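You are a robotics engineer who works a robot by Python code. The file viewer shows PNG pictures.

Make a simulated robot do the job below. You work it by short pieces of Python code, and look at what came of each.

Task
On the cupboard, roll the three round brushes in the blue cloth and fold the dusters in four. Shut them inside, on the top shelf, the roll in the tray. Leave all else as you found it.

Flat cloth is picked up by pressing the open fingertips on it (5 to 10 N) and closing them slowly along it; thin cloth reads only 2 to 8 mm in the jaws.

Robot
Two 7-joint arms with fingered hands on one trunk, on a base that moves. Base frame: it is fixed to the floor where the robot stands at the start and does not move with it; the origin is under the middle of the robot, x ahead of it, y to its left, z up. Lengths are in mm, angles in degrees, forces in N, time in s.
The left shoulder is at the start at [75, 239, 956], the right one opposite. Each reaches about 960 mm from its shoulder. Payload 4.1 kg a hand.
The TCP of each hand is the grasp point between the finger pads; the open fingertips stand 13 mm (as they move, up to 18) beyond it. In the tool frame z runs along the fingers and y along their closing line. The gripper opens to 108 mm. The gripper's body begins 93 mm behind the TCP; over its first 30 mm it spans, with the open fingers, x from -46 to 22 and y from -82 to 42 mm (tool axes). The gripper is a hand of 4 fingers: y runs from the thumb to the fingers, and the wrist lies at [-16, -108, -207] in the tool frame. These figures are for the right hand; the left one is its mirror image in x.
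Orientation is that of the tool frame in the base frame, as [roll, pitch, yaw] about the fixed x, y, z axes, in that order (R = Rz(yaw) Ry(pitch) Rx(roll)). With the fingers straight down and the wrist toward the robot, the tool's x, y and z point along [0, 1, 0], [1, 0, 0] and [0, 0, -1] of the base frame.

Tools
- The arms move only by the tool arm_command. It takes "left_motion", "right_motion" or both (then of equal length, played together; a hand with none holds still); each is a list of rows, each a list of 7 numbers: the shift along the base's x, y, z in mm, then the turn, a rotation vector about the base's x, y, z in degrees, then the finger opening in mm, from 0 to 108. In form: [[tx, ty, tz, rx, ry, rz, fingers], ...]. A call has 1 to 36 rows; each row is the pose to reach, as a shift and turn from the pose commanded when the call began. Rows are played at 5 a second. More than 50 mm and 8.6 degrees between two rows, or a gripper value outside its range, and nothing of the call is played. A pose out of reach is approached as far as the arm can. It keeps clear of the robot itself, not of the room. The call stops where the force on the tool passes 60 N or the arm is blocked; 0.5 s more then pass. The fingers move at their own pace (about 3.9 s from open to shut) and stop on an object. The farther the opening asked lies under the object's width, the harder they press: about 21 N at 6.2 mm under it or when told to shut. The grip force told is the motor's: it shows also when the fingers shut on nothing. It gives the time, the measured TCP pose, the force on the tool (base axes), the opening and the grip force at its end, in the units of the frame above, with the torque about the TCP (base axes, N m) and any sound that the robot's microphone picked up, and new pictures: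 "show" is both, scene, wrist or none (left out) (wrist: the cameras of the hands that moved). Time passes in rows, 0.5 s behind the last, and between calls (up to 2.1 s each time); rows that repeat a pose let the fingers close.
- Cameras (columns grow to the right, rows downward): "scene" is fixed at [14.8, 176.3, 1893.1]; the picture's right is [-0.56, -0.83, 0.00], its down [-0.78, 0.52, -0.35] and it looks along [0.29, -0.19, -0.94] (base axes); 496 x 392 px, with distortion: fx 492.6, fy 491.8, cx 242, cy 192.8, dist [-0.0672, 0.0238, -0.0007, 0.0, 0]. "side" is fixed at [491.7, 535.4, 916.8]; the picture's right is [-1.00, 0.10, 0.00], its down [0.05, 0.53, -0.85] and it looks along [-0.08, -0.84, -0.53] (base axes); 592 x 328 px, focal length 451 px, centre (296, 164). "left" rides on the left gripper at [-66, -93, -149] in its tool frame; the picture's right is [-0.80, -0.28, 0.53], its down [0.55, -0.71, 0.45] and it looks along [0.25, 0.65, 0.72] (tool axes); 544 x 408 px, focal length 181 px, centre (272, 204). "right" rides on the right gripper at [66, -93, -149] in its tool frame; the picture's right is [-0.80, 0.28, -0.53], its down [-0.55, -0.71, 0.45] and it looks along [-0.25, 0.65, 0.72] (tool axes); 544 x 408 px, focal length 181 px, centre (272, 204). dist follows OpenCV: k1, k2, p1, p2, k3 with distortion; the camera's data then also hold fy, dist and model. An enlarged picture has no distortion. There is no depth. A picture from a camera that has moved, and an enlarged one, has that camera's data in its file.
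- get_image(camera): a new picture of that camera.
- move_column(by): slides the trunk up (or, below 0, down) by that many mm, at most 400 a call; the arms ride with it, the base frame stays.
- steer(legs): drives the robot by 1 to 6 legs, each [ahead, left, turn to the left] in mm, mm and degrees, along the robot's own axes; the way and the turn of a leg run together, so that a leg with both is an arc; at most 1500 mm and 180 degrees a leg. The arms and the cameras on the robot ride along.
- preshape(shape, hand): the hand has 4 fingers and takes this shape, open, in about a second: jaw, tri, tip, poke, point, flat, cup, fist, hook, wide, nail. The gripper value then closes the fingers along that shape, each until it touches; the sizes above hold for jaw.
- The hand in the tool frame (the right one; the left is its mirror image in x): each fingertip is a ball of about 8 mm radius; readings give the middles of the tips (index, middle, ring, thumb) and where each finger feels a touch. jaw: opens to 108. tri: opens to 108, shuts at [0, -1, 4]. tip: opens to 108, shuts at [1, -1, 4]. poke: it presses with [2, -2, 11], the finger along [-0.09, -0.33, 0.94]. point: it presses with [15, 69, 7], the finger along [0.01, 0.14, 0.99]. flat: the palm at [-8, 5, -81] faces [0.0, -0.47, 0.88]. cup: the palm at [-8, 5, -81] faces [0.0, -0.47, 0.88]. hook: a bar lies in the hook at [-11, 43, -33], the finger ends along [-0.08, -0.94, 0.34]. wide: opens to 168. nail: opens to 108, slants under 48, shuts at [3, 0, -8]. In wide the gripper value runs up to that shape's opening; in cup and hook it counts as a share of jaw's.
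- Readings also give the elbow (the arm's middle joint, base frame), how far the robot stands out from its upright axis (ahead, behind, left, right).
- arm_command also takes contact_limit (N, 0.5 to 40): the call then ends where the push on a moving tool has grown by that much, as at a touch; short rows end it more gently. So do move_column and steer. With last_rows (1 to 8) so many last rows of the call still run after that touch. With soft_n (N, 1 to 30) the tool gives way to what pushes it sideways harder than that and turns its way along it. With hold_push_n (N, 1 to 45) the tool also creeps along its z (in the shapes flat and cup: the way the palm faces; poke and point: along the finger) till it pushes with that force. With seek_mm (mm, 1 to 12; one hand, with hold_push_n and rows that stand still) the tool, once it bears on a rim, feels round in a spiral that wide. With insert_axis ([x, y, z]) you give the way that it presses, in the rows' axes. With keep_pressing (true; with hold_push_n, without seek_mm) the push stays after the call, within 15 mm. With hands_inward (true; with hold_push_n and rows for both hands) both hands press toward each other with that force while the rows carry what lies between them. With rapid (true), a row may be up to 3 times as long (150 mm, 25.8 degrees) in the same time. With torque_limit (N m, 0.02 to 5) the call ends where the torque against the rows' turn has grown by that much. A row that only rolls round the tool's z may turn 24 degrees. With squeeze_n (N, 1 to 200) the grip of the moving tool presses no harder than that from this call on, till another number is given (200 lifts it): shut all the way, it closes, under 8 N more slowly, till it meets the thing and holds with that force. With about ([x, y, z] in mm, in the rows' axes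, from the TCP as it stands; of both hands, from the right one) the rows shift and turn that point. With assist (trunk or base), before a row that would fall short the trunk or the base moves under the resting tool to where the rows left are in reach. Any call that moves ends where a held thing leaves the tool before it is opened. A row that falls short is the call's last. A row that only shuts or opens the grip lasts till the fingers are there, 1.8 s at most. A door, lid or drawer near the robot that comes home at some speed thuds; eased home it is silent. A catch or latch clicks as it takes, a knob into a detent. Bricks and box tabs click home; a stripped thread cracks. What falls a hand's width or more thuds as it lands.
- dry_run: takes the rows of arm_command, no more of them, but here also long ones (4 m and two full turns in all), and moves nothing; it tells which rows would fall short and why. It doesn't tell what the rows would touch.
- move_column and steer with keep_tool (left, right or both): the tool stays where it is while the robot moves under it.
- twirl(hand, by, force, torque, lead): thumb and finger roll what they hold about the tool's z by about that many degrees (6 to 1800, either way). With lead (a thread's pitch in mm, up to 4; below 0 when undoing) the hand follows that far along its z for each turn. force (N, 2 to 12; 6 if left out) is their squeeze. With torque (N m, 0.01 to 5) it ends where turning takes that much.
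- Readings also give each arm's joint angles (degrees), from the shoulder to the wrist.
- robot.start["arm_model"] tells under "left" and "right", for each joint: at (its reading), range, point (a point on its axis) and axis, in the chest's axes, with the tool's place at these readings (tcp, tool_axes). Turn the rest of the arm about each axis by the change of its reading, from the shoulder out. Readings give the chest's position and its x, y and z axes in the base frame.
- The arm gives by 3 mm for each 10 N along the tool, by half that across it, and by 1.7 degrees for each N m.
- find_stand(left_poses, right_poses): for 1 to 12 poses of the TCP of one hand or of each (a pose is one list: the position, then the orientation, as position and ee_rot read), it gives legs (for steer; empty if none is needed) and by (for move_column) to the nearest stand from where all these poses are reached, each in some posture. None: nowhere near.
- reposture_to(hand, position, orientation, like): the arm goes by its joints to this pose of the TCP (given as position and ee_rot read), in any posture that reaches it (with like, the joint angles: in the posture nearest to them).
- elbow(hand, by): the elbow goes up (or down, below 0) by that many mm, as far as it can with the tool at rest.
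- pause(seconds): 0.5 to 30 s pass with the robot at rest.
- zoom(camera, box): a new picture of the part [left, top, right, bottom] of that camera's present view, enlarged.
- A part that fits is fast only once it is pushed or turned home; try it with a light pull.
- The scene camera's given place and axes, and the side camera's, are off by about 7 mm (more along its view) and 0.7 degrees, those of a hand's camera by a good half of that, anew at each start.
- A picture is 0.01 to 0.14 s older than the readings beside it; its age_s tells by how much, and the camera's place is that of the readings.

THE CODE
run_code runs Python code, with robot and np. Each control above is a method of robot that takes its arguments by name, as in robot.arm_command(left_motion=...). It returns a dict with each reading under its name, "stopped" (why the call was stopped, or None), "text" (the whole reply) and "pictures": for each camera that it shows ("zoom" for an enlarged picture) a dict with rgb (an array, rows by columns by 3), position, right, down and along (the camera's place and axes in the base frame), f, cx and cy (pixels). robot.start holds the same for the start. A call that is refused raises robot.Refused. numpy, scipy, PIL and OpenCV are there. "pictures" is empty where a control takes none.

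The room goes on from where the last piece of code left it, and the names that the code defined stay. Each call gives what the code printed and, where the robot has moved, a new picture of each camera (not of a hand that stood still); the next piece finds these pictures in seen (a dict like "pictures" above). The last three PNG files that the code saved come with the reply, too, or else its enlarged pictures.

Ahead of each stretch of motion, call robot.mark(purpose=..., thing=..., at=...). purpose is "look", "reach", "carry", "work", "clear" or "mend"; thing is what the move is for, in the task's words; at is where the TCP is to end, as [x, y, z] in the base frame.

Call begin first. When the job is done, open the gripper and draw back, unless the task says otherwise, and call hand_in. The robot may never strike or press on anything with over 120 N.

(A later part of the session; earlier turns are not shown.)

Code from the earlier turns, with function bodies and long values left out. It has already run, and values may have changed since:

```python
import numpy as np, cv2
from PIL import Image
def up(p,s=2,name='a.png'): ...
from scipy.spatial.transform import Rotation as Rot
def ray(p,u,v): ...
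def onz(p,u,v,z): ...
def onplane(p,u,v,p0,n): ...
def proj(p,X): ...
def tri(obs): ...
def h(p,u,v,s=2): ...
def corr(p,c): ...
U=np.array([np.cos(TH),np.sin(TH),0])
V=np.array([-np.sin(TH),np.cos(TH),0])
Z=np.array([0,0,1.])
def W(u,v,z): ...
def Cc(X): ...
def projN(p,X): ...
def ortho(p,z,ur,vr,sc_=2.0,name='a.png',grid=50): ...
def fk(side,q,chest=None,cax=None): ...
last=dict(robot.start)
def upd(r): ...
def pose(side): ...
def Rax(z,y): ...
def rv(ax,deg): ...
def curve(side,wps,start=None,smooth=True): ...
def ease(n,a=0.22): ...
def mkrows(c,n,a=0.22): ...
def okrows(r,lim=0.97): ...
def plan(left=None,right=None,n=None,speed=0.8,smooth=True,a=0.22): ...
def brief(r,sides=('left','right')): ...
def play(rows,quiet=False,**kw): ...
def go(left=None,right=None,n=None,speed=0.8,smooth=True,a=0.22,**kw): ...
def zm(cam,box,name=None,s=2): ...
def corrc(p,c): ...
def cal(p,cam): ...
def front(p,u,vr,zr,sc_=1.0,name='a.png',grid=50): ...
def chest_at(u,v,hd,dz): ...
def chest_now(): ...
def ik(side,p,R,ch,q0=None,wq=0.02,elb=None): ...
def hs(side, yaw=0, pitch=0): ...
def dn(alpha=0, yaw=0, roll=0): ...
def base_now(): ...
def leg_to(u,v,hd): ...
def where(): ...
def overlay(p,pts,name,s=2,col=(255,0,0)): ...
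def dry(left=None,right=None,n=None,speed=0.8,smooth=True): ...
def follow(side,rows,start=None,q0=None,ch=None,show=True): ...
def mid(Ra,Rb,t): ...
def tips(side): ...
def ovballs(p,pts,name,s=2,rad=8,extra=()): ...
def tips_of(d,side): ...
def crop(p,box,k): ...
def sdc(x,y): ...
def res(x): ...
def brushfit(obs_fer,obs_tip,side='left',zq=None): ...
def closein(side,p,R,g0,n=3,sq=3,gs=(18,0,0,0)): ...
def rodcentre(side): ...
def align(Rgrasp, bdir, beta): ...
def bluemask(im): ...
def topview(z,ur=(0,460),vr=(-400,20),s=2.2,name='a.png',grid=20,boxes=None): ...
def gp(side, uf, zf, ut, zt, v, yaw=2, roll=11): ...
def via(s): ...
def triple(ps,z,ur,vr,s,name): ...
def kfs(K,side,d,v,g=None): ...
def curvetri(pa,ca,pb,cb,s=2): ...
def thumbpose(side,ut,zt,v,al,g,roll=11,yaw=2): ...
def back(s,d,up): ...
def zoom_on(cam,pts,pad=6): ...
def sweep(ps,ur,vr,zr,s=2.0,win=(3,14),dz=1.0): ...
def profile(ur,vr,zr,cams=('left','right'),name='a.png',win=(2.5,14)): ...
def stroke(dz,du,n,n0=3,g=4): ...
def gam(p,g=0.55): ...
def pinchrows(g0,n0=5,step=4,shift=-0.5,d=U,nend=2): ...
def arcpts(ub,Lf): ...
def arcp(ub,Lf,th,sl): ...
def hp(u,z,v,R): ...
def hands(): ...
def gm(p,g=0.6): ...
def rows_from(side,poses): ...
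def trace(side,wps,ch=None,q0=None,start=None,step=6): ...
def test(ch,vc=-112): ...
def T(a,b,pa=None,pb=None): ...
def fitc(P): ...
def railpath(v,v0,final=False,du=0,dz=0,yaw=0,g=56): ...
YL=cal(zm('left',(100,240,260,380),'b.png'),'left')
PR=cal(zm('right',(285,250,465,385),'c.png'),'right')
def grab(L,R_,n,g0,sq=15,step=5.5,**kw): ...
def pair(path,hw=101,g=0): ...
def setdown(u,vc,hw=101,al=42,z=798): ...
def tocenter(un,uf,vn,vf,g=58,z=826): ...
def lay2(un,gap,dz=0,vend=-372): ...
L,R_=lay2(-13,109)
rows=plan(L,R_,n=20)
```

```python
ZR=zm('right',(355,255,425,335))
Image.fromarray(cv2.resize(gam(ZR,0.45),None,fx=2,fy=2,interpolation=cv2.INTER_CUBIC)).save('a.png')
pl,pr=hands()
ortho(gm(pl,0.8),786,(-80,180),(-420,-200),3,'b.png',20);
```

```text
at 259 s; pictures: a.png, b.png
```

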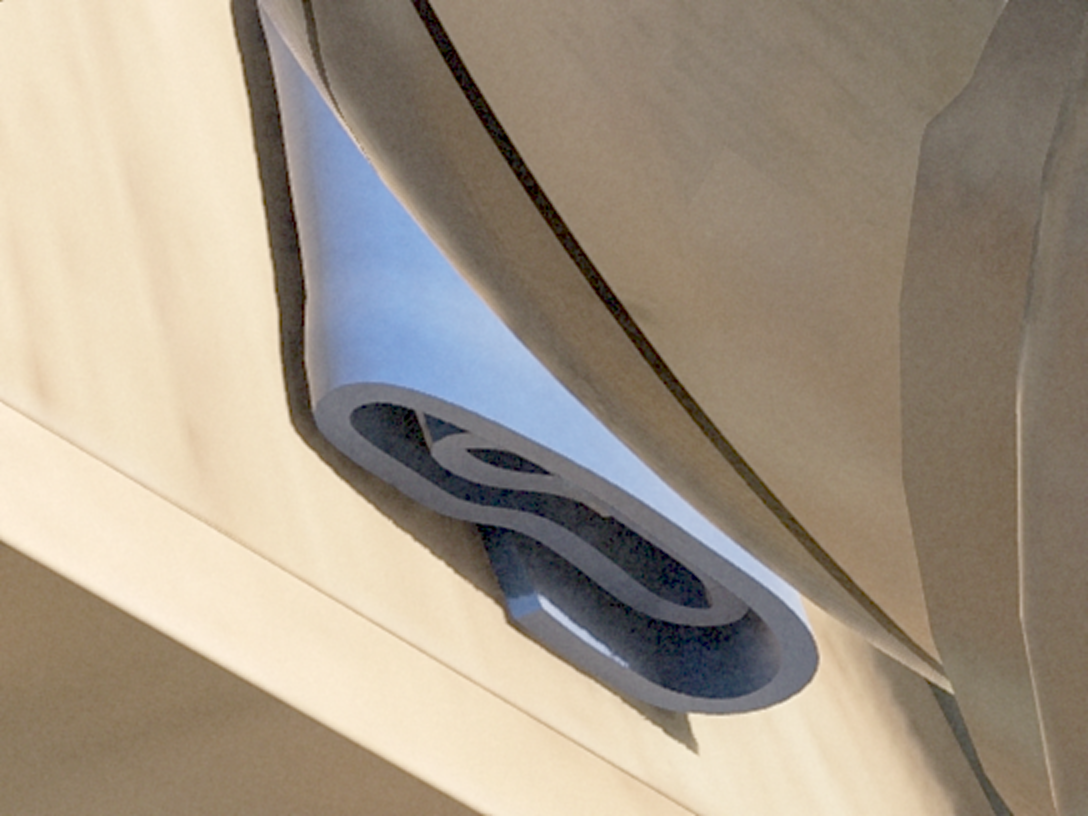

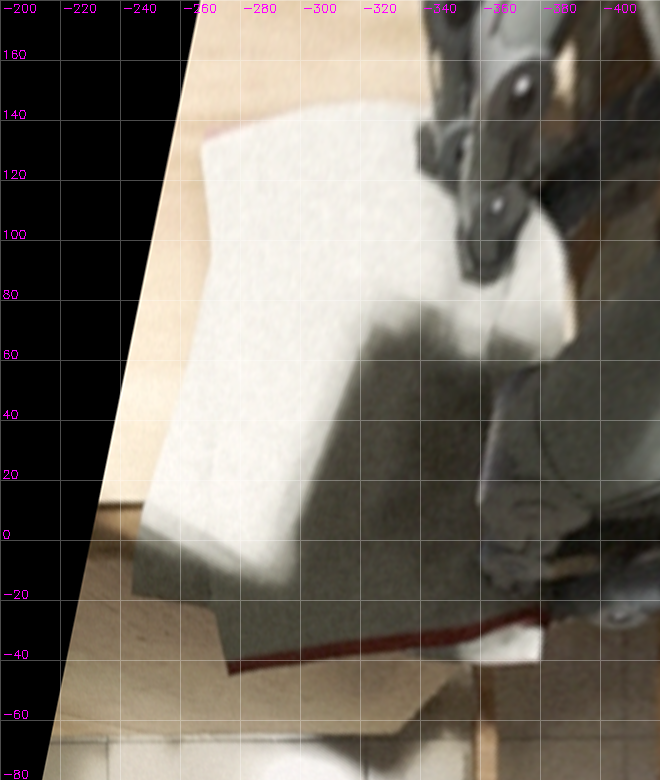

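```python
robot.mark(purpose='clear',thing='white duster',at=W(96,-400,850).tolist())
def release2():
    seq=((0,0,6),(-3,1,12),(-9,2,18),(-18,3,24),(-28,4,30),(-36,10,34),(-40,28,38),(-38,50,40))
    rows=np.array([np.r_[V*dv+Z*dz,0,0,0,g] for dv,dz,g in seq])
    return play({'left':rows,'right':rows})
r=release2()
ZL=zm('left',(150,170,440,400),'a.png'); ZR=zm('right',(100,120,340,320),'b.png'); zs=zm('side',(120,0,280,90),'c.png')
```

```text
t 262.2 stopped None
left C [ -12.6 -410.8  849.9] rot [-165.5, -0.1, -20.1] F [3.8, 1.2, 1.5] w 37.0 gf 0.0 q [77.7, 1.7, -88.6, 97.1, 62.4, -59.5, 25.3] elb [  34.5  -18.7 1135. ]
right C [  96.1 -409.   849.5] rot [165.1, 0.0, 160.5] F [-1.1, -3.5, -1.1] w 36.6 gf 0.0 q [39.1, 72.8, -55.8, 109.2, 124.1, -48.0, -71.9] elb [-162.8 -725.  1158. ]
  | left joints allow a turn about the tool's z of: [60.0, -80.0]
  | right joints allow a turn about the tool's z of: [30.0, -140.0]
  | stops so far: 2
at 262 s; pictures: scene, right, left, side, a.png, b.png, c.png
```

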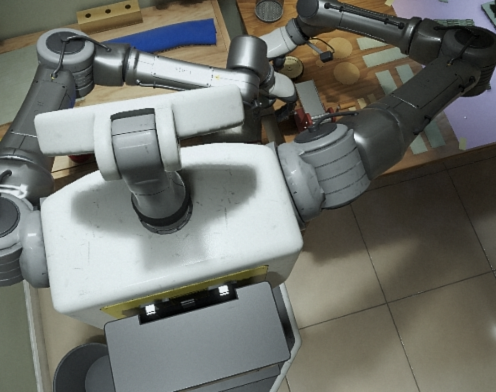

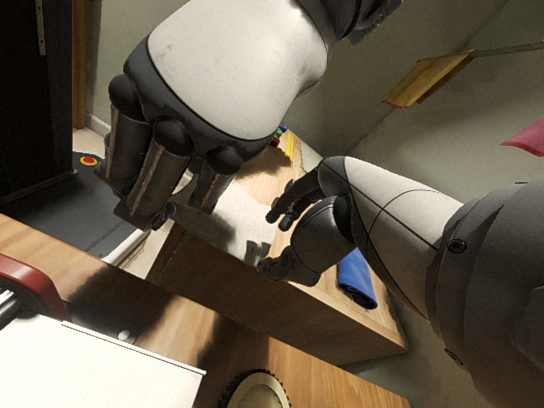

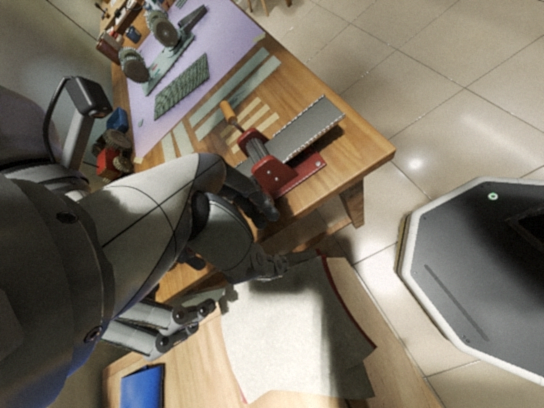

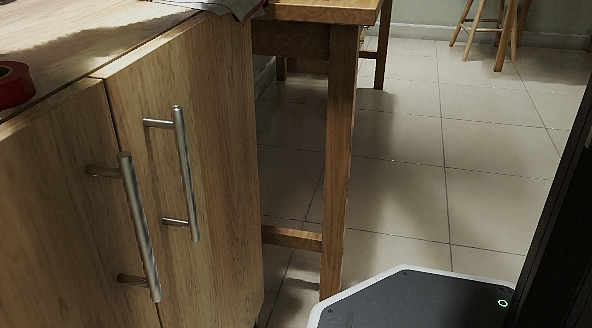

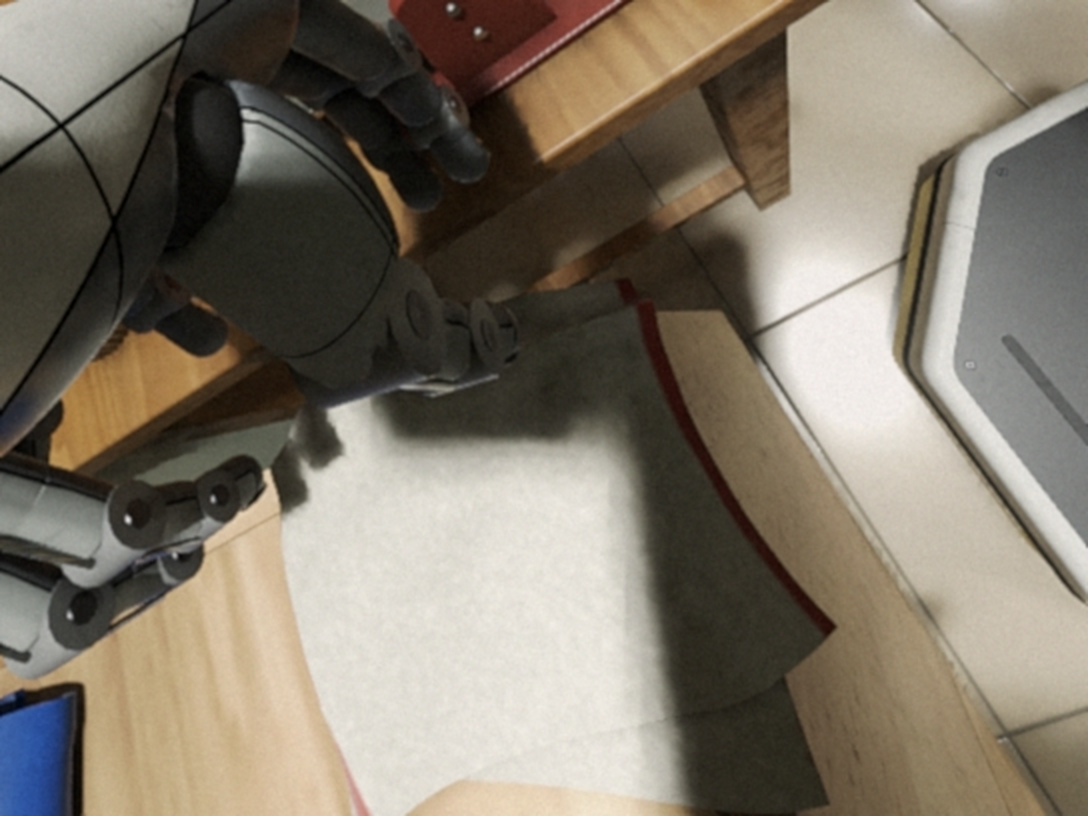

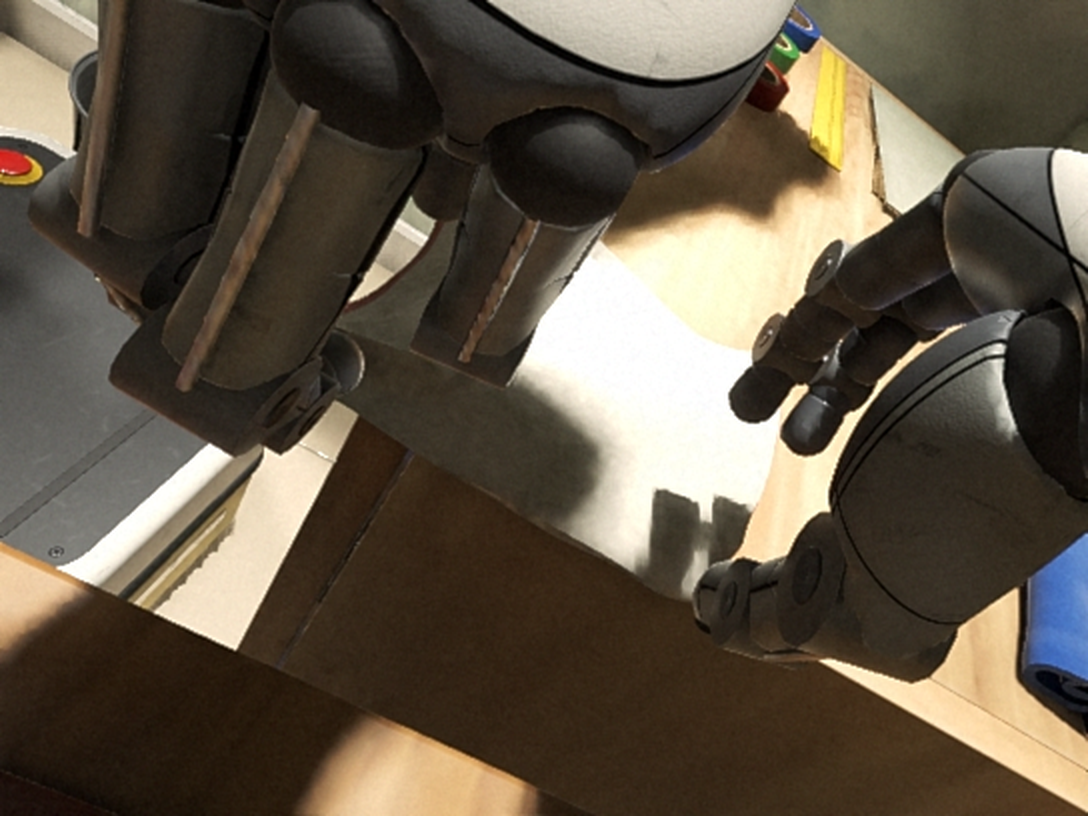

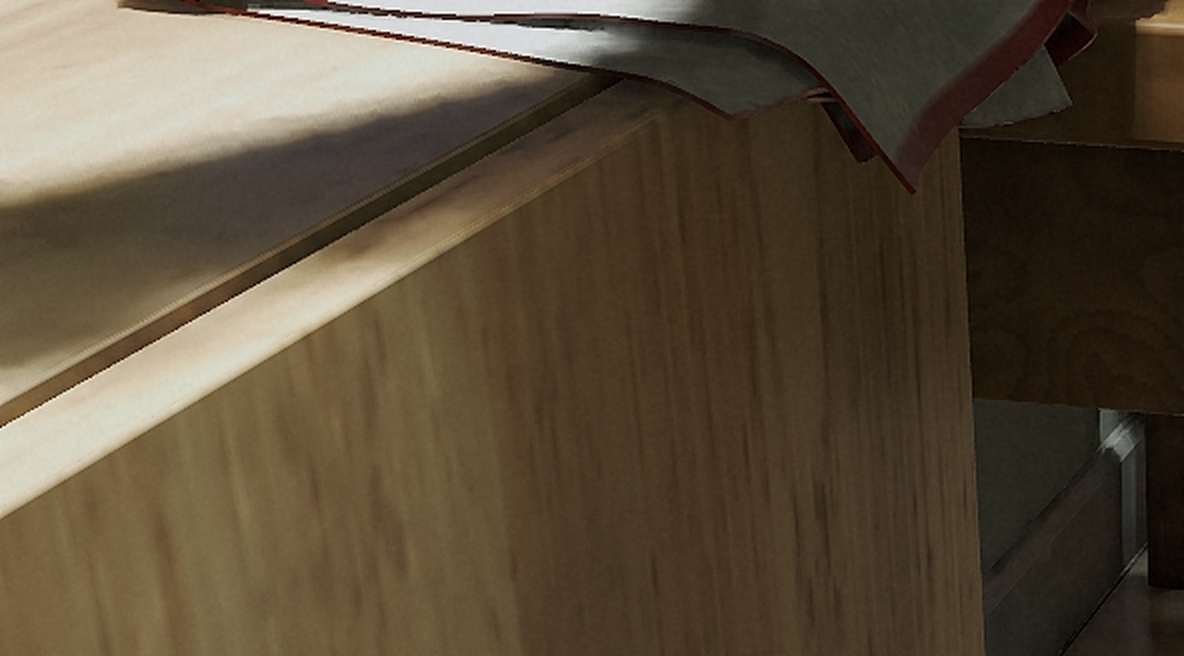

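```python
ZLc=cal(ZL,'left'); zsc=cal(zs,'side')
print('top corner',Cc(tri([h(ZLc,836,628),h(zsc,914,193)])[0]).round(),tri([h(ZLc,836,628),h(zsc,914,193)])[1])
print('2nd corner',Cc(tri([h(ZLc,829,805),h(zsc,731,118)])[0]).round(),tri([h(ZLc,829,805),h(zsc,731,118)])[1])
for u in (-20,-30,-40): print(u,'low corner',Cc(onplane(*h(zsc,864,162),W(u,0,0),U)).round(),'crease end of inner layer',Cc(onplane(*h(zsc,1072,103),W(u,0,0),U)).round())
pl,pr=hands()
triple([gm(pl,0.8),gm(pr,0.8)],786,(-80,180),(-440,-200),2,'b.png')
zs2=zm('side',(200,0,260,34),'c.png')
```

```text
top corner [ -37. -269.  756.] [0.8, 0.8]
2nd corner [ -14. -241.  775.] [0.9, 0.9]
-20 low corner [ -20. -290.  756.] crease end of inner layer [ -20. -423.  736.]
-30 low corner [ -30. -265.  762.] crease end of inner layer [ -30. -392.  744.]
-40 low corner [ -40. -239.  769.] crease end of inner layer [ -40. -360.  752.]
at 262 s; pictures: b.png, c.png
```

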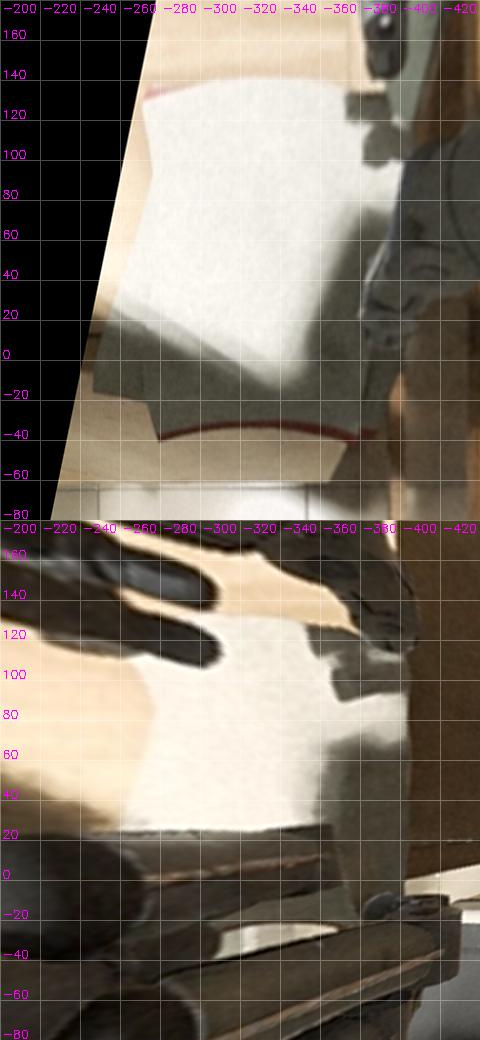

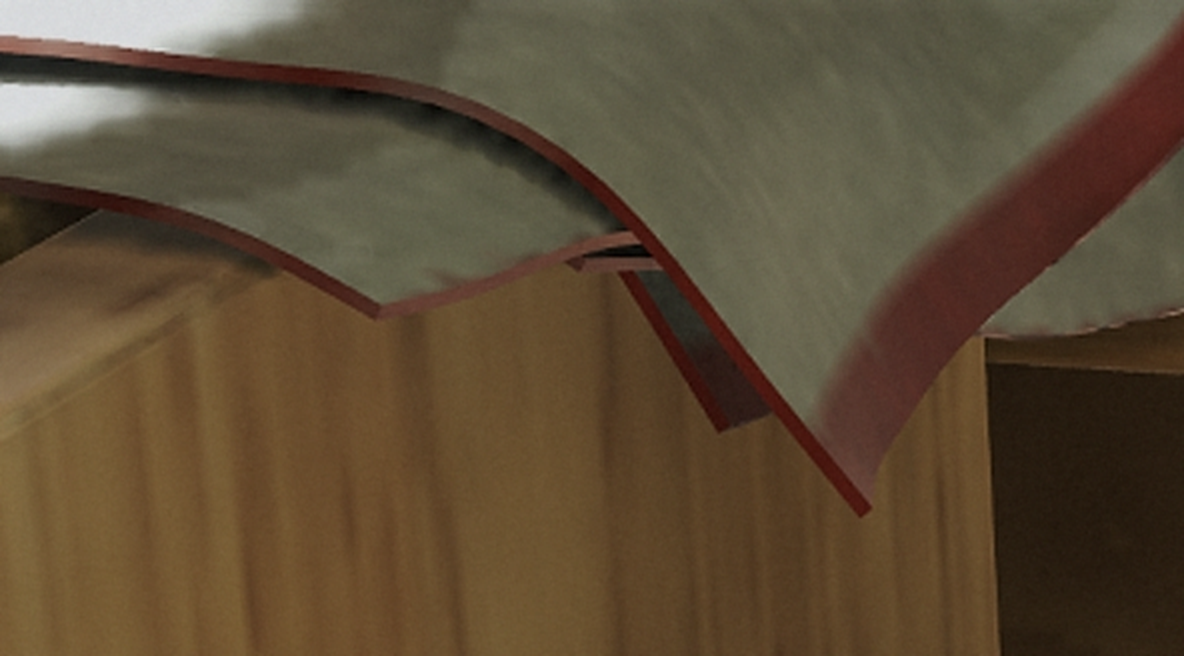

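```python
pts=[(136,301),(200,316),(250,330),(275,375),(300,410),(340,417),(410,404),(470,428),(540,480),(580,535),(630,563),(685,572),(720,625),(755,672),(830,696),(901,695)]
H=np.array([Cc(onz(*h(PR,*p),1092.5)) for p in pts]); s_=np.r_[0,np.cumsum(np.linalg.norm(np.diff(H,axis=0),axis=1))]
print(np.c_[H[:,:2],s_].round())
pts=[(828,290),(790,318),(760,372),(690,418),(600,455),(520,490),(470,528),(400,541),(330,558),(280,585),(255,640),(190,702)]
for z in (1100,1105):
    H2=np.array([Cc(onz(*h(YL,*p),z)) for p in pts]); print(z,H2[:,:2].round().tolist())
```

```text
[[ 344. -199.    0.]
 [ 340. -211.   13.]
 [ 337. -222.   24.]
 [ 343. -234.   37.]
 [ 347. -244.   48.]
 [ 344. -252.   57.]
 [ 334. -262.   71.]
 [ 333. -277.   86.]
 [ 335. -301.  110.]
 [ 342. -320.  131.]
 [ 342. -337.  147.]
 [ 337. -350.  161.]
 [ 344. -371.  183.]
 [ 351. -391.  204.]
 [ 347. -414.  228.]
 [ 338. -430.  246.]]
1100 [[334.0, 153.0], [335.0, 165.0], [342.0, 180.0], [344.0, 202.0], [341.0, 227.0], [339.0, 252.0], [341.0, 271.0], [335.0, 290.0], [329.0, 310.0], [329.0, 329.0], [338.0, 352.0], [344.0, 388.0]]
1105 [[337.0, 158.0], [338.0, 170.0], [346.0, 185.0], [347.0, 208.0], [344.0, 234.0], [342.0, 259.0], [344.0, 280.0], [337.0, 299.0], [332.0, 319.0], [331.0, 339.0], [341.0, 362.0], [347.0, 400.0]]
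at 262 s; pictures: none, as the robot has not moved
```

```python
L=[(W(20,-330,895),dn(0,-65,0),45),(W(110,-250,935),dn(35,-28,0),50),(W(200,-222,995),dn(78,-10,0),56),(W(258,-222,1055),dn(103,-12,0),56),(W(301,-212,1099),dn(123,-15,0),56)]
R_=[(W(125,-425,895),dn(18,65,0),45),(W(170,-428,940),dn(40,25,0),50),(W(215,-412,1000),dn(78,4,0),56),(W(262,-408,1058),dn(103,0,0),56),(W(311,-408,1099),dn(123,0,0),56)]
Lf=[(W(336,-222,1111),dn(126,-15,0),52)]; Rf=[(W(347,-408,1111),dn(126,0,0),52)]
dry(L+Lf,R_+Rf); rows=plan(L+Lf,R_+Rf); follow('right',rows['right']); follow('left',rows['left']);
```

```text
30 rows: every row is in reach
   [ 39.  73. -56. 110. 124. -46. -71.] 0.0 0.0 [-162. -730. 1159.] [ 110. -570. 1025.]
   [ 38.  78. -56. 114. 123. -35. -61.] 0.0 0.0 [-181. -742. 1183.] [  89. -582. 1045.]
   [ 42.  85. -66. 123. 110. -11. -39.] 0.0 0.0 [-198. -752. 1223.] [  51. -585. 1057.]
   [ 64.  88. -95. 127. 133.  18. -54.] 0.0 0.0 [-176. -743. 1274.] [  10. -571. 1044.]
   [ 61.  85. -94. 132. 142.  42. -58.] 0.0 0.0 [-165. -739. 1258.] [ -20. -533. 1027.]
   [ 52.  78. -90. 133. 128.  65. -59.] 0.0 0.0 [-150. -731. 1205.] [ -32. -497.  984.]
   [ 47.  68. -86. 128. 116.  83. -62.] 0.0 0.0 [-127. -708. 1145.] [ -15. -453.  944.]
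   [ 46.  60. -84. 117. 101.  93. -61.] 0.0 0.0 [-102. -677. 1107.] [  42. -431.  915.]
   [ 49.  52. -83.  99.  89. 100. -55.] 0.0 0.0 [ -67. -634. 1085.] [ 132. -424.  899.]
   [ 53.  44. -81.  81.  84. 105. -46.] 0.0 0.0 [ -33. -587. 1075.] [ 213. -424.  898.]
   [ 54.  40. -81.  73.  85. 105. -42.] 0.0 0.0 [ -19. -564. 1074.] [ 243. -424.  902.]
   [ 77.   3. -88.  99.  60. -60.  28.] 0.0 0.0 [  40.   -8. 1131.] [   3. -346. 1080.]
   [ 71.  12. -86. 111.  47. -62.  42.] 0.0 0.0 [  44.   59. 1111.] [  -4. -280. 1095.]
   [ 62.  21. -83. 121.  26. -68.  57.] 0.0 0.0 [  23.  132. 1067.] [ -21. -204. 1100.]
   [ 51.  25. -82. 125.   1. -71.  66.] 0.0 0.0 [ -20.  178. 1016.] [ -48. -153. 1078.]
   [ 42.  25. -80. 121. -23. -73.  76.] 0.0 0.0 [-61. 190. 973.] [ -65. -137. 1046.]
   [ 39.  24. -80. 111. -48. -70.  88.] 0.0 0.0 [-78. 189. 956.] [ -64. -142.  998.]
   [ 40.  22. -79.  97. -69. -74. 103.] 0.0 0.0 [-71. 172. 957.] [ -37. -158.  948.]
   [ 46.  20. -79.  81. -84. -80. 121.] 0.0 0.0 [-39. 150. 983.] [  32. -167.  913.]
   [ 54.  16. -79.  60. -96. -90. 139.] 0.0 0.0 [  -4.  111. 1019.] [ 129. -168.  898.]
   [  60.    9.  -77.   37. -100.  -99.  156.] 0.0 0.0 [  10.   55. 1042.] [ 209. -169.  898.]
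   [  63.    1.  -76.   21.  -99. -100.  165.] 0.0 0.0 [   8.    4. 1053.] [ 240. -180.  902.]
at 262 s; pictures: scene, side
```

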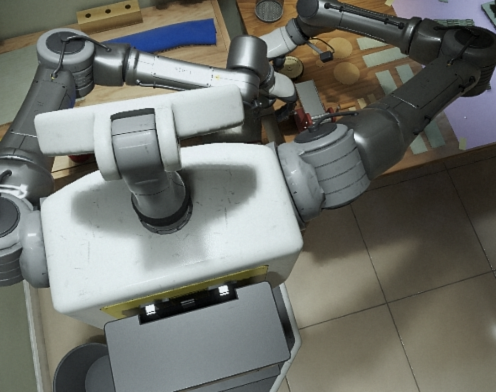

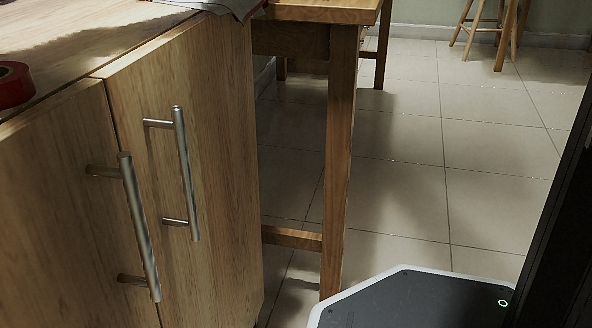

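```python
L=[(W(30,-310,895),dn(0,-60,0),45),(W(120,-225,915),dn(8,-22,0),50),(W(190,-208,950),dn(38,-8,0),54),(W(220,-212,1000),dn(76,-10,0),56),(W(258,-212,1055),dn(103,-12,0),56),(W(301,-212,1099),dn(123,-15,0),56)]
R_=[(W(155,-400,895),dn(3,58,0),45),(W(215,-400,915),dn(6,18,0),50),(W(240,-405,950),dn(36,0,0),54),(W(245,-408,1003),dn(76,0,0),56),(W(268,-408,1058),dn(103,0,0),56),(W(311,-408,1099),dn(123,0,0),56)]
dry(L+Lf,R_+Rf); rows=plan(L+Lf,R_+Rf); follow('right',rows['right']); follow('left',rows['left']);
def camgap(rows):
    out=[]
    for a,b in zip(rows['left'],rows['right']):
        P={}
        for s,r_,sg in (('left',a,-1),('right',b,1)):
            p,R=pose(s); R=Rot.from_rotvec(np.radians(r_[3:6]))*R; p=p+r_[:3]
            P[s]=[(p+R.apply([sg*66,-93,-149]),18),(p+R.apply([-sg*13,20,-110]),45),(p+R.apply([-sg*5,55,-50]),28),(p+R.apply([-sg*16,-108,-207]),60),(p+R.apply([-sg*13,-45,-140]),45)]
        out.append(min(np.linalg.norm(x-y)-rx-ry for x,rx in P['left'] for y,ry in P['right']))
    return np.round(out)
print(camgap(rows))
```

```text
34 rows: every row is in reach
   [ 40.  73. -57. 110. 123. -46. -69.] 0.0 0.0 [-158. -728. 1160.] [ 112. -564. 1027.]
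   [ 45.  76. -62. 116. 110. -37. -47.] 0.0 0.0 [-154. -731. 1185.] [ 108. -547. 1057.]
   [ 46.  75. -64. 121.  75. -36.  -2.] 0.0 0.0 [-146. -727. 1184.] [ 106. -510. 1095.]
   [ 39.  70. -56. 122.  49. -44.  30.] 0.0 0.0 [-150. -719. 1140.] [ 100. -487. 1103.]
   [ 35.  63. -51. 122.  31. -58.  53.] 0.0 0.0 [-143. -700. 1097.] [  94. -455. 1108.]
   [ 24.  55. -44. 122.   1. -58.  66.] 0.0 0.0 [-180. -680. 1028.] [  51. -438. 1078.]
   [ 15.  46. -38. 117. -30. -51.  76.] 0.0 0.0 [-221. -645.  965.] [  20. -422. 1033.]
   [  8.  39. -30. 107. -70. -37. 103.] 0.0 0.0 [-256. -617.  929.] [  10. -423.  976.]
   [  13.   42.  -34.   96. -101.  -50.  135.] 0.0 0.0 [-225. -629.  949.] [  35. -425.  929.]
   [  23.   40.  -36.   81. -117.  -67.  151.] 0.0 0.0 [-166. -608.  960.] [ 105. -424.  903.]
   [  33.   34.  -36.   62. -126.  -82.  162.] 0.0 0.0 [ -99. -566.  977.] [ 191. -424.  896.]
   [  41.   30.  -35.   48. -128.  -87.  168.] 0.0 0.0 [ -57. -533.  997.] [ 243. -424.  902.]
   [  41.   30.  -35.   48. -128.  -87.  168.] 0.0 0.0 [ -57. -533.  997.] [ 243. -424.  902.]
   [ 77.   3. -88.  99.  60. -60.  28.] 0.0 0.0 [  40.   -9. 1132.] [   2. -347. 1080.]
   [ 72.  11. -87. 110.  48. -63.  41.] 0.0 0.0 [  45.   51. 1115.] [  -3. -287. 1093.]
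   [ 64.  21. -84. 120.  32. -68.  57.] 0.0 0.0 [  30.  129. 1081.] [ -10. -209. 1102.]
   [ 58.  26. -81. 124.  21. -78.  70.] 0.0 0.0 [  12.  168. 1061.] [ -11. -168. 1104.]
   [ 55.  26. -78. 122.  12. -87.  81.] 0.0 0.0 [   1.  176. 1046.] [  -1. -158. 1103.]
   [ 53.  26. -82. 117. -11. -87.  88.] 0.0 0.0 [  -9.  180. 1031.] [ -13. -155. 1070.]
   [ 52.  25. -86. 109. -33. -87.  98.] 0.0 0.0 [ -14.  176. 1022.] [ -22. -159. 1023.]
   [ 53.  25. -91.  99. -53. -87. 109.] 0.0 0.0 [ -11.  172. 1025.] [ -15. -156.  967.]
   [ 56.  23. -94.  85. -69. -91. 122.] 0.0 0.0 [   1.  154. 1037.] [  29. -157.  923.]
   [ 61.  19. -94.  66. -80. -98. 136.] 0.0 0.0 [  17.  119. 1054.] [ 108. -160.  899.]
   [  64.   11.  -93.   43.  -85. -104.  152.] 0.0 0.0 [  23.   66. 1062.] [ 191. -166.  896.]
   [  66.    2.  -91.   21.  -83. -104.  165.] 0.0 0.0 [  13.    2. 1061.] [ 240. -180.  902.]
   [  66.    2.  -91.   21.  -83. -104.  165.] 0.0 0.0 [  13.    2. 1061.] [ 240. -180.  902.]
[ 25.  24.  24.  27.  32.  41.  52.  64.  71.  82.  96. 102. 101. 105.
 107.  95.  82.  71.  70.  69.  67.  66.  64.  62.  61.  59.  58.  56.
  55.  54.  53.  49.  45.  42.]
at 262 s; pictures: scene, side
```

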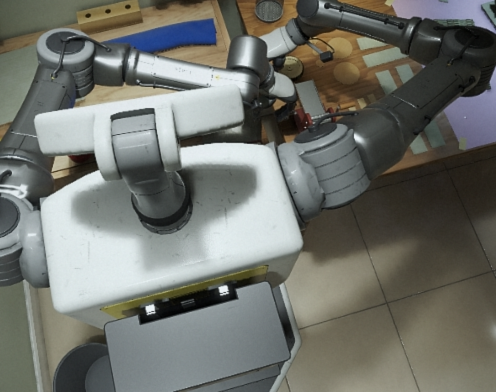

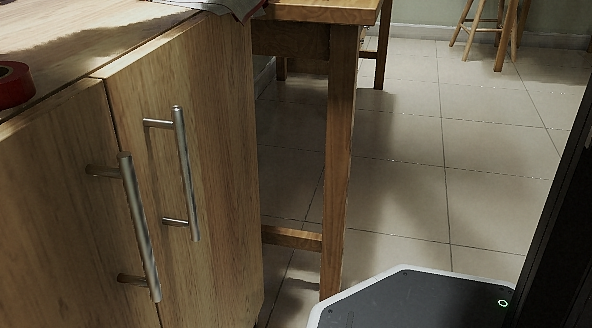

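```python
robot.mark(purpose='reach',thing='pink duster',at=W(347,-408,1111).tolist())
r=go(L,R_,speed=0.92)
ZL=zm('left',(200,60,544,318),'a.png'); ZR=zm('right',(0,60,344,318),'b.png')
ZLc=cal(ZL,'left'); ZRc=cal(ZR,'right')
print([Cc(t).round(1) for t in tips('right')],[Cc(t).round(1) for t in tips('left')])
```

```text
t 268.4 stopped None
left C [ 300.8 -212.1 1099. ] rot [57.5, -0.2, 55.1] F [-0.1, 2.4, 2.9] w 53.8 gf 0.0 q [63.9, 11.4, -91.6, 43.4, -86.3, -103.4, 151.4] elb [  19.5   69.5 1062. ]
right C [ 311.  -408.  1098.9] rot [56.9, -0.1, 70.3] F [2.0, 2.0, -5.0] w 54.5 gf 0.1 q [33.9, 33.9, -35.5, 61.3, -126.2, -83.1, 162.4] elb [ -98.7 -561.4  980. ]
  | left joints allow a turn about the tool's z of: [260.0, -20.0]
  | right joints allow a turn about the tool's z of: [20.0, -160.0]
  | stops so far: 2
[array([ 295.6, -398.5, 1131. ]), array([ 295.6, -416.9, 1132.9]), array([ 265.3, -434.9, 1059.3]), array([ 333.1, -411.5, 1070.3])] [array([ 283.2, -218. , 1130.6]), array([ 288.4, -199.3, 1130.6]), array([ 262.9, -174.6, 1060.1]), array([ 322.3, -215.4, 1070.4])]
at 268 s; pictures: scene, right, left, side, a.png, b.png
```

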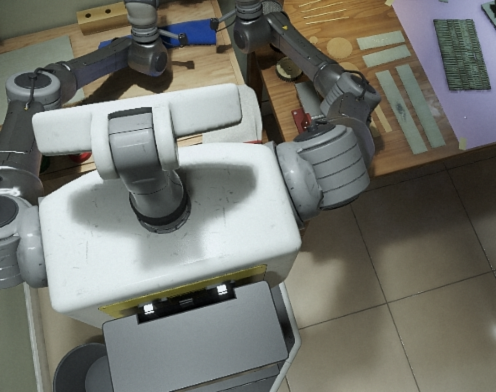

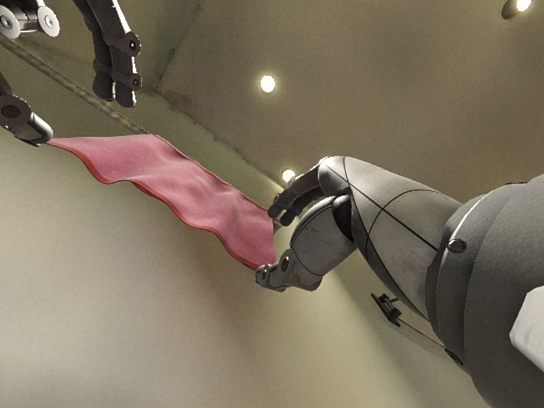

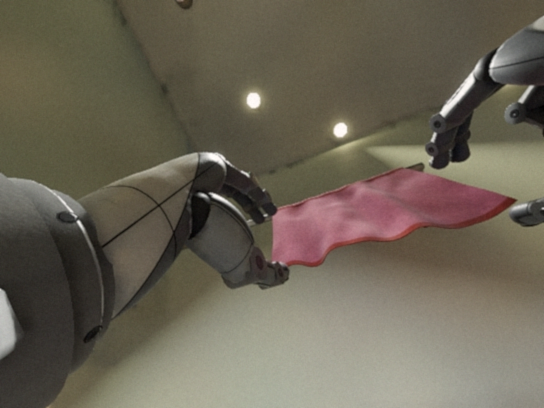

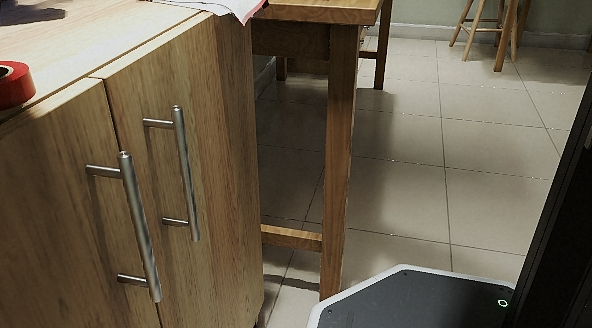

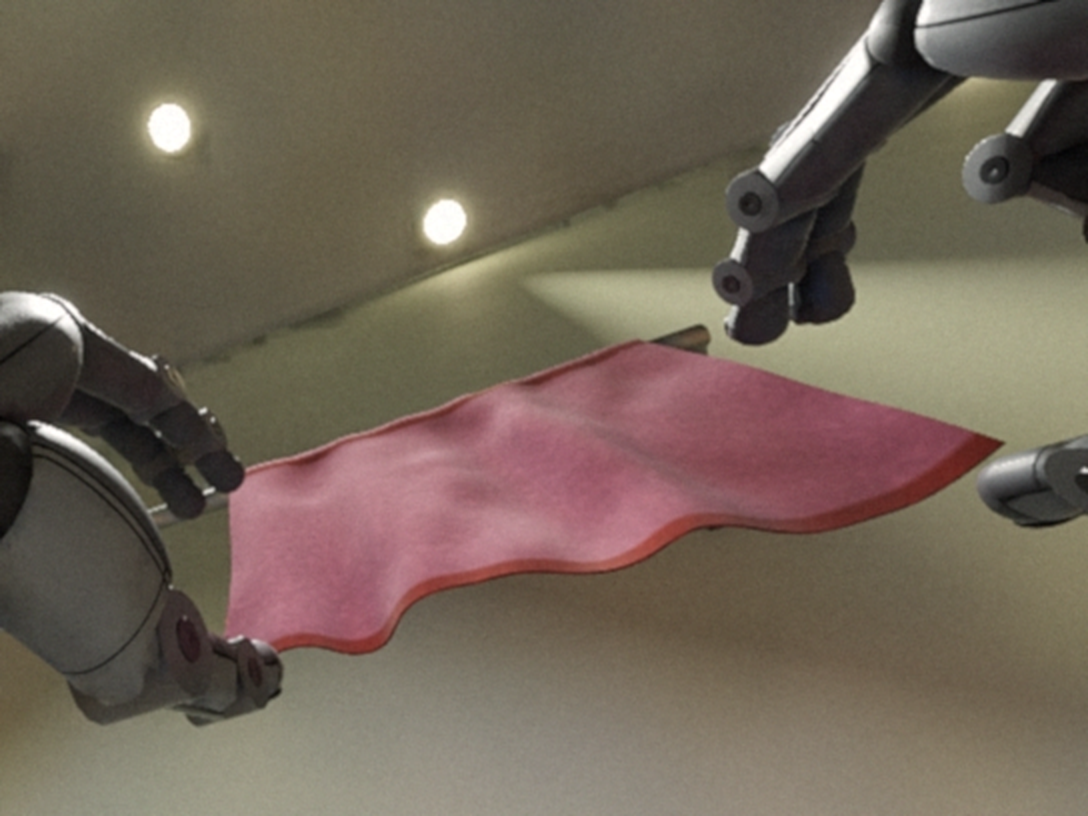

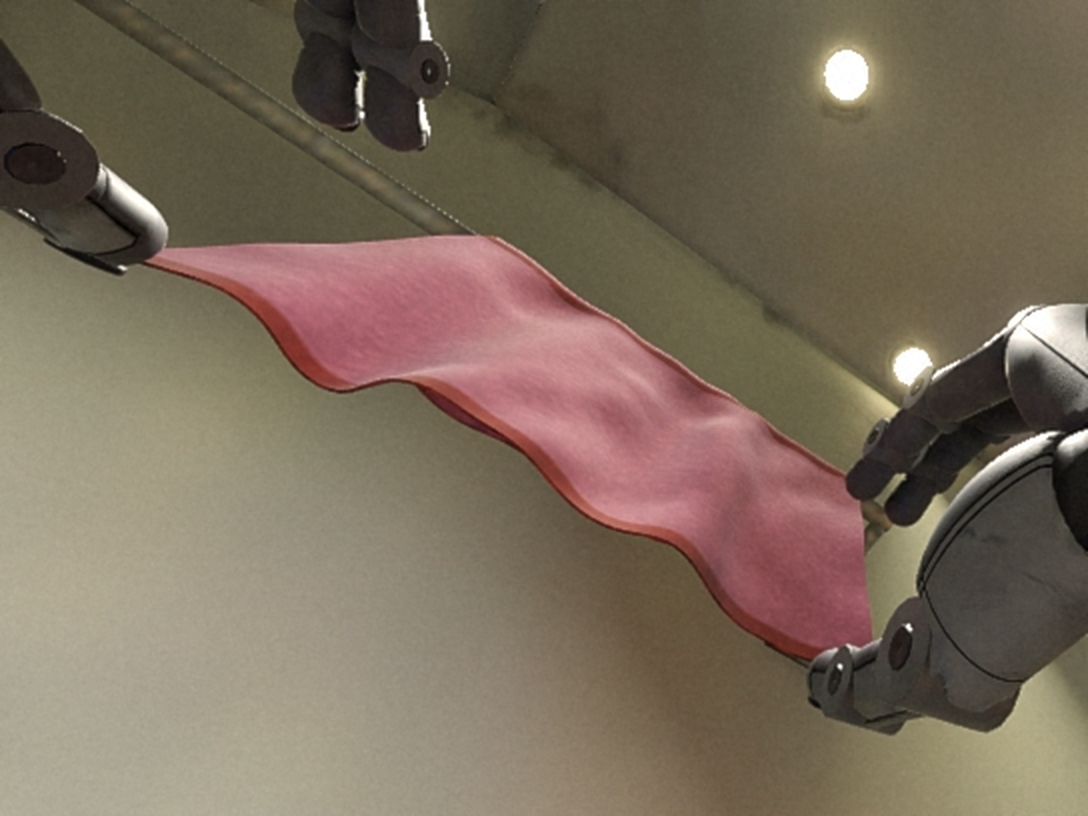

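```python
for z in (1092.5,):
    print('L',[Cc(onz(*h(ZLc,*p),z))[:2].round().tolist() for p in [(280,650),(310,646),(365,655),(420,598),(520,573),(600,574),(700,528),(810,532),(920,503),(1004,441)]])
    print('R',[Cc(onz(*h(ZRc,*p),z))[:2].round().tolist() for p in [(146,262),(220,292),(280,342),(340,392),(412,382),(520,450),(600,524),(675,548),(740,628),(808,660)]])
print(Cc(tri([h(ZLc,1004,441),h(PR,901,695)])[0]),tri([h(ZLc,1004,441),h(PR,901,695)])[1])
```

```text
L [[336.0, -219.0], [338.0, -229.0], [348.0, -245.0], [332.0, -268.0], [334.0, -300.0], [343.0, -323.0], [336.0, -352.0], [349.0, -382.0], [349.0, -411.0], [337.0, -431.0]]
R [[340.0, -206.0], [337.0, -222.0], [341.0, -238.0], [346.0, -255.0], [332.0, -269.0], [334.0, -301.0], [342.0, -331.0], [336.0, -353.0], [350.0, -386.0], [348.0, -412.0]]
[ 338.2 -432.5 1093.8] [0.3, 0.3]
at 268 s; pictures: none, as the robot has not moved
```

```python
r=grab([(W(335,-222,1112),dn(126,-15,0),52)],[(W(348,-409,1112),dn(126,0,0),52)],5,52)
print(last['left_fingertips'],last['right_fingertips'])
ZL=zm('left',(200,60,544,318),'a.png'); ZR=zm('right',(0,60,344,318),'b.png')
P=[(262,-306,1105,115,-12,94),(168,-272,1118,102,-7,96),(85,-205,1136,91,-2,98),(25,-135,1140,86,0,98),(-2,-112,1128,84,0,98)]
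L=[(W(u,v+hw,z),dn(a,y,0),0) for u,v,z,a,y,hw in P]; R_=[(W(u,v-hw,z),dn(a,0,0),0) for u,v,z,a,y,hw in P]
rows=plan(L,R_,n=24); dry(L,R_,n=24); follow('right',rows['right']); follow('left',rows['left']); print(camgap(rows))
```

```text
t 274.3 stopped None
left C [ 334.8 -221.6 1112. ] rot [53.8, 0.4, 55.0] F [-2.2, 3.4, 2.4] w 6.9 gf 15.4 q [65.6, 2.3, -89.4, 22.2, -85.0, -103.7, 163.9] elb [   9.8    8.5 1062. ]
right C [ 347.6 -408.9 1112.3] rot [54.1, -0.1, 70.1] F [2.3, 2.3, -4.8] w 7.9 gf 15.1 q [40.5, 30.6, -35.2, 49.3, -127.7, -86.9, 167.6] elb [ -61.8 -534.1 1000. ]
  | left_mean force: [-0.75, 1.67, 0.6]
  | right_mean force: [3.16, 2.14, -4.52]
  | left joints allow a turn about the tool's z of: [280.0, 0.0]
  | right joints allow a turn about the tool's z of: [10.0, -160.0]
  | stops so far: 2
[[-9.3, 10.0, 3.0], [10.2, 6.6, 3.4], [26.8, -4.1, -70.5], [-2.2, -2.9, 0.3]] [[8.2, 9.9, 3.5], [-8.7, 7.6, 1.9], [-27.1, -4.9, -70.6], [2.2, -3.1, 0.3]]
24 rows: left hand would fall short: row 24 (row 24: the arm would meet the robot's body; short by 4.0 mm and 0.0 degrees; the last pose is in reach with the trunk moved by 50.0 mm; with assist the robot looks for a place from which the rows are in reach)
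   [  39.   31.  -35.   52. -127.  -86.  166.] 0.0 0.0 [ -66. -542.  994.] [ 233. -425.  904.]
   [  31.   37.  -36.   70. -123.  -78.  158.] 0.0 0.0 [-116. -582.  976.] [ 169. -422.  910.]
   [  21.   41.  -35.   90. -117.  -69.  146.] 0.0 0.0 [-175. -617.  963.] [  83. -410.  930.]
   [  13.   43.  -35.  107. -109.  -61.  132.] 0.0 0.0 [-225. -631.  953.] [   2. -389.  963.]
   [   8.   40.  -36.  120. -102.  -55.  116.] 0.0 0.0 [-259. -619.  932.] [ -65. -357.  995.]
   [  4.  33. -40. 130. -96. -52.  97.] 0.0 0.0 [-283. -579.  901.] [-124. -316. 1025.]
   [  2.  24. -48. 134. -96. -51.  83.] 0.0 0.0 [-301. -522.  872.] [-169. -268. 1041.]
   [ -1.  18. -55. 135. -99. -52.  76.] 0.0 0.0 [-327. -481.  858.] [-208. -234. 1045.]
   [  -2.   17.  -57.  135. -101.  -53.   76.] 0.0 0.0 [-336. -475.  856.] [-219. -226. 1042.]
   [  65.    5.  -90.   28.  -85. -103.  160.] 0.0 0.0 [  18.   22. 1061.] [ 228. -180.  903.]
   [  64.   15.  -91.   54.  -85. -101.  143.] 0.0 0.0 [  26.   89. 1065.] [ 161. -172.  912.]
   [  62.   22.  -92.   78.  -83. -100.  125.] 0.0 0.0 [  22.  142. 1065.] [  75. -159.  934.]
   [  59.   27.  -93.   97.  -80. -101.  110.] 0.0 0.0 [  12.  178. 1062.] [  -4. -140.  967.]
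   [  57.   31.  -93.  112.  -79. -104.   99.] 0.0 0.0 [  -0.  207. 1057.] [ -68. -113.  998.]
   [  54.   35.  -95.  125.  -79. -107.   89.] 0.0 0.0 [ -16.  234. 1050.] [-125.  -79. 1026.]
   [  50.   39.  -97.  134.  -82. -110.   84.] 0.0 0.0 [ -38.  267. 1046.] [-170.  -37. 1041.]
   [  47.   43. -101.  140.  -87. -112.   81.] 0.0 0.0 [ -61.  292. 1038.] [-208.   -6. 1045.]
   [  45.   43. -102.  141.  -89. -112.   80.] 0.0 0.0 [ -70.  298. 1034.] [-219.    2. 1042.]
[43. 44. 45. 46. 47. 47. 47. 47. 46. 45. 44. 42. 41. 39. 37. 35. 34. 32.
 31. 29. 28. 28. 28. 28.]
at 274 s; pictures: scene, right, left, side, a.png, b.png
```

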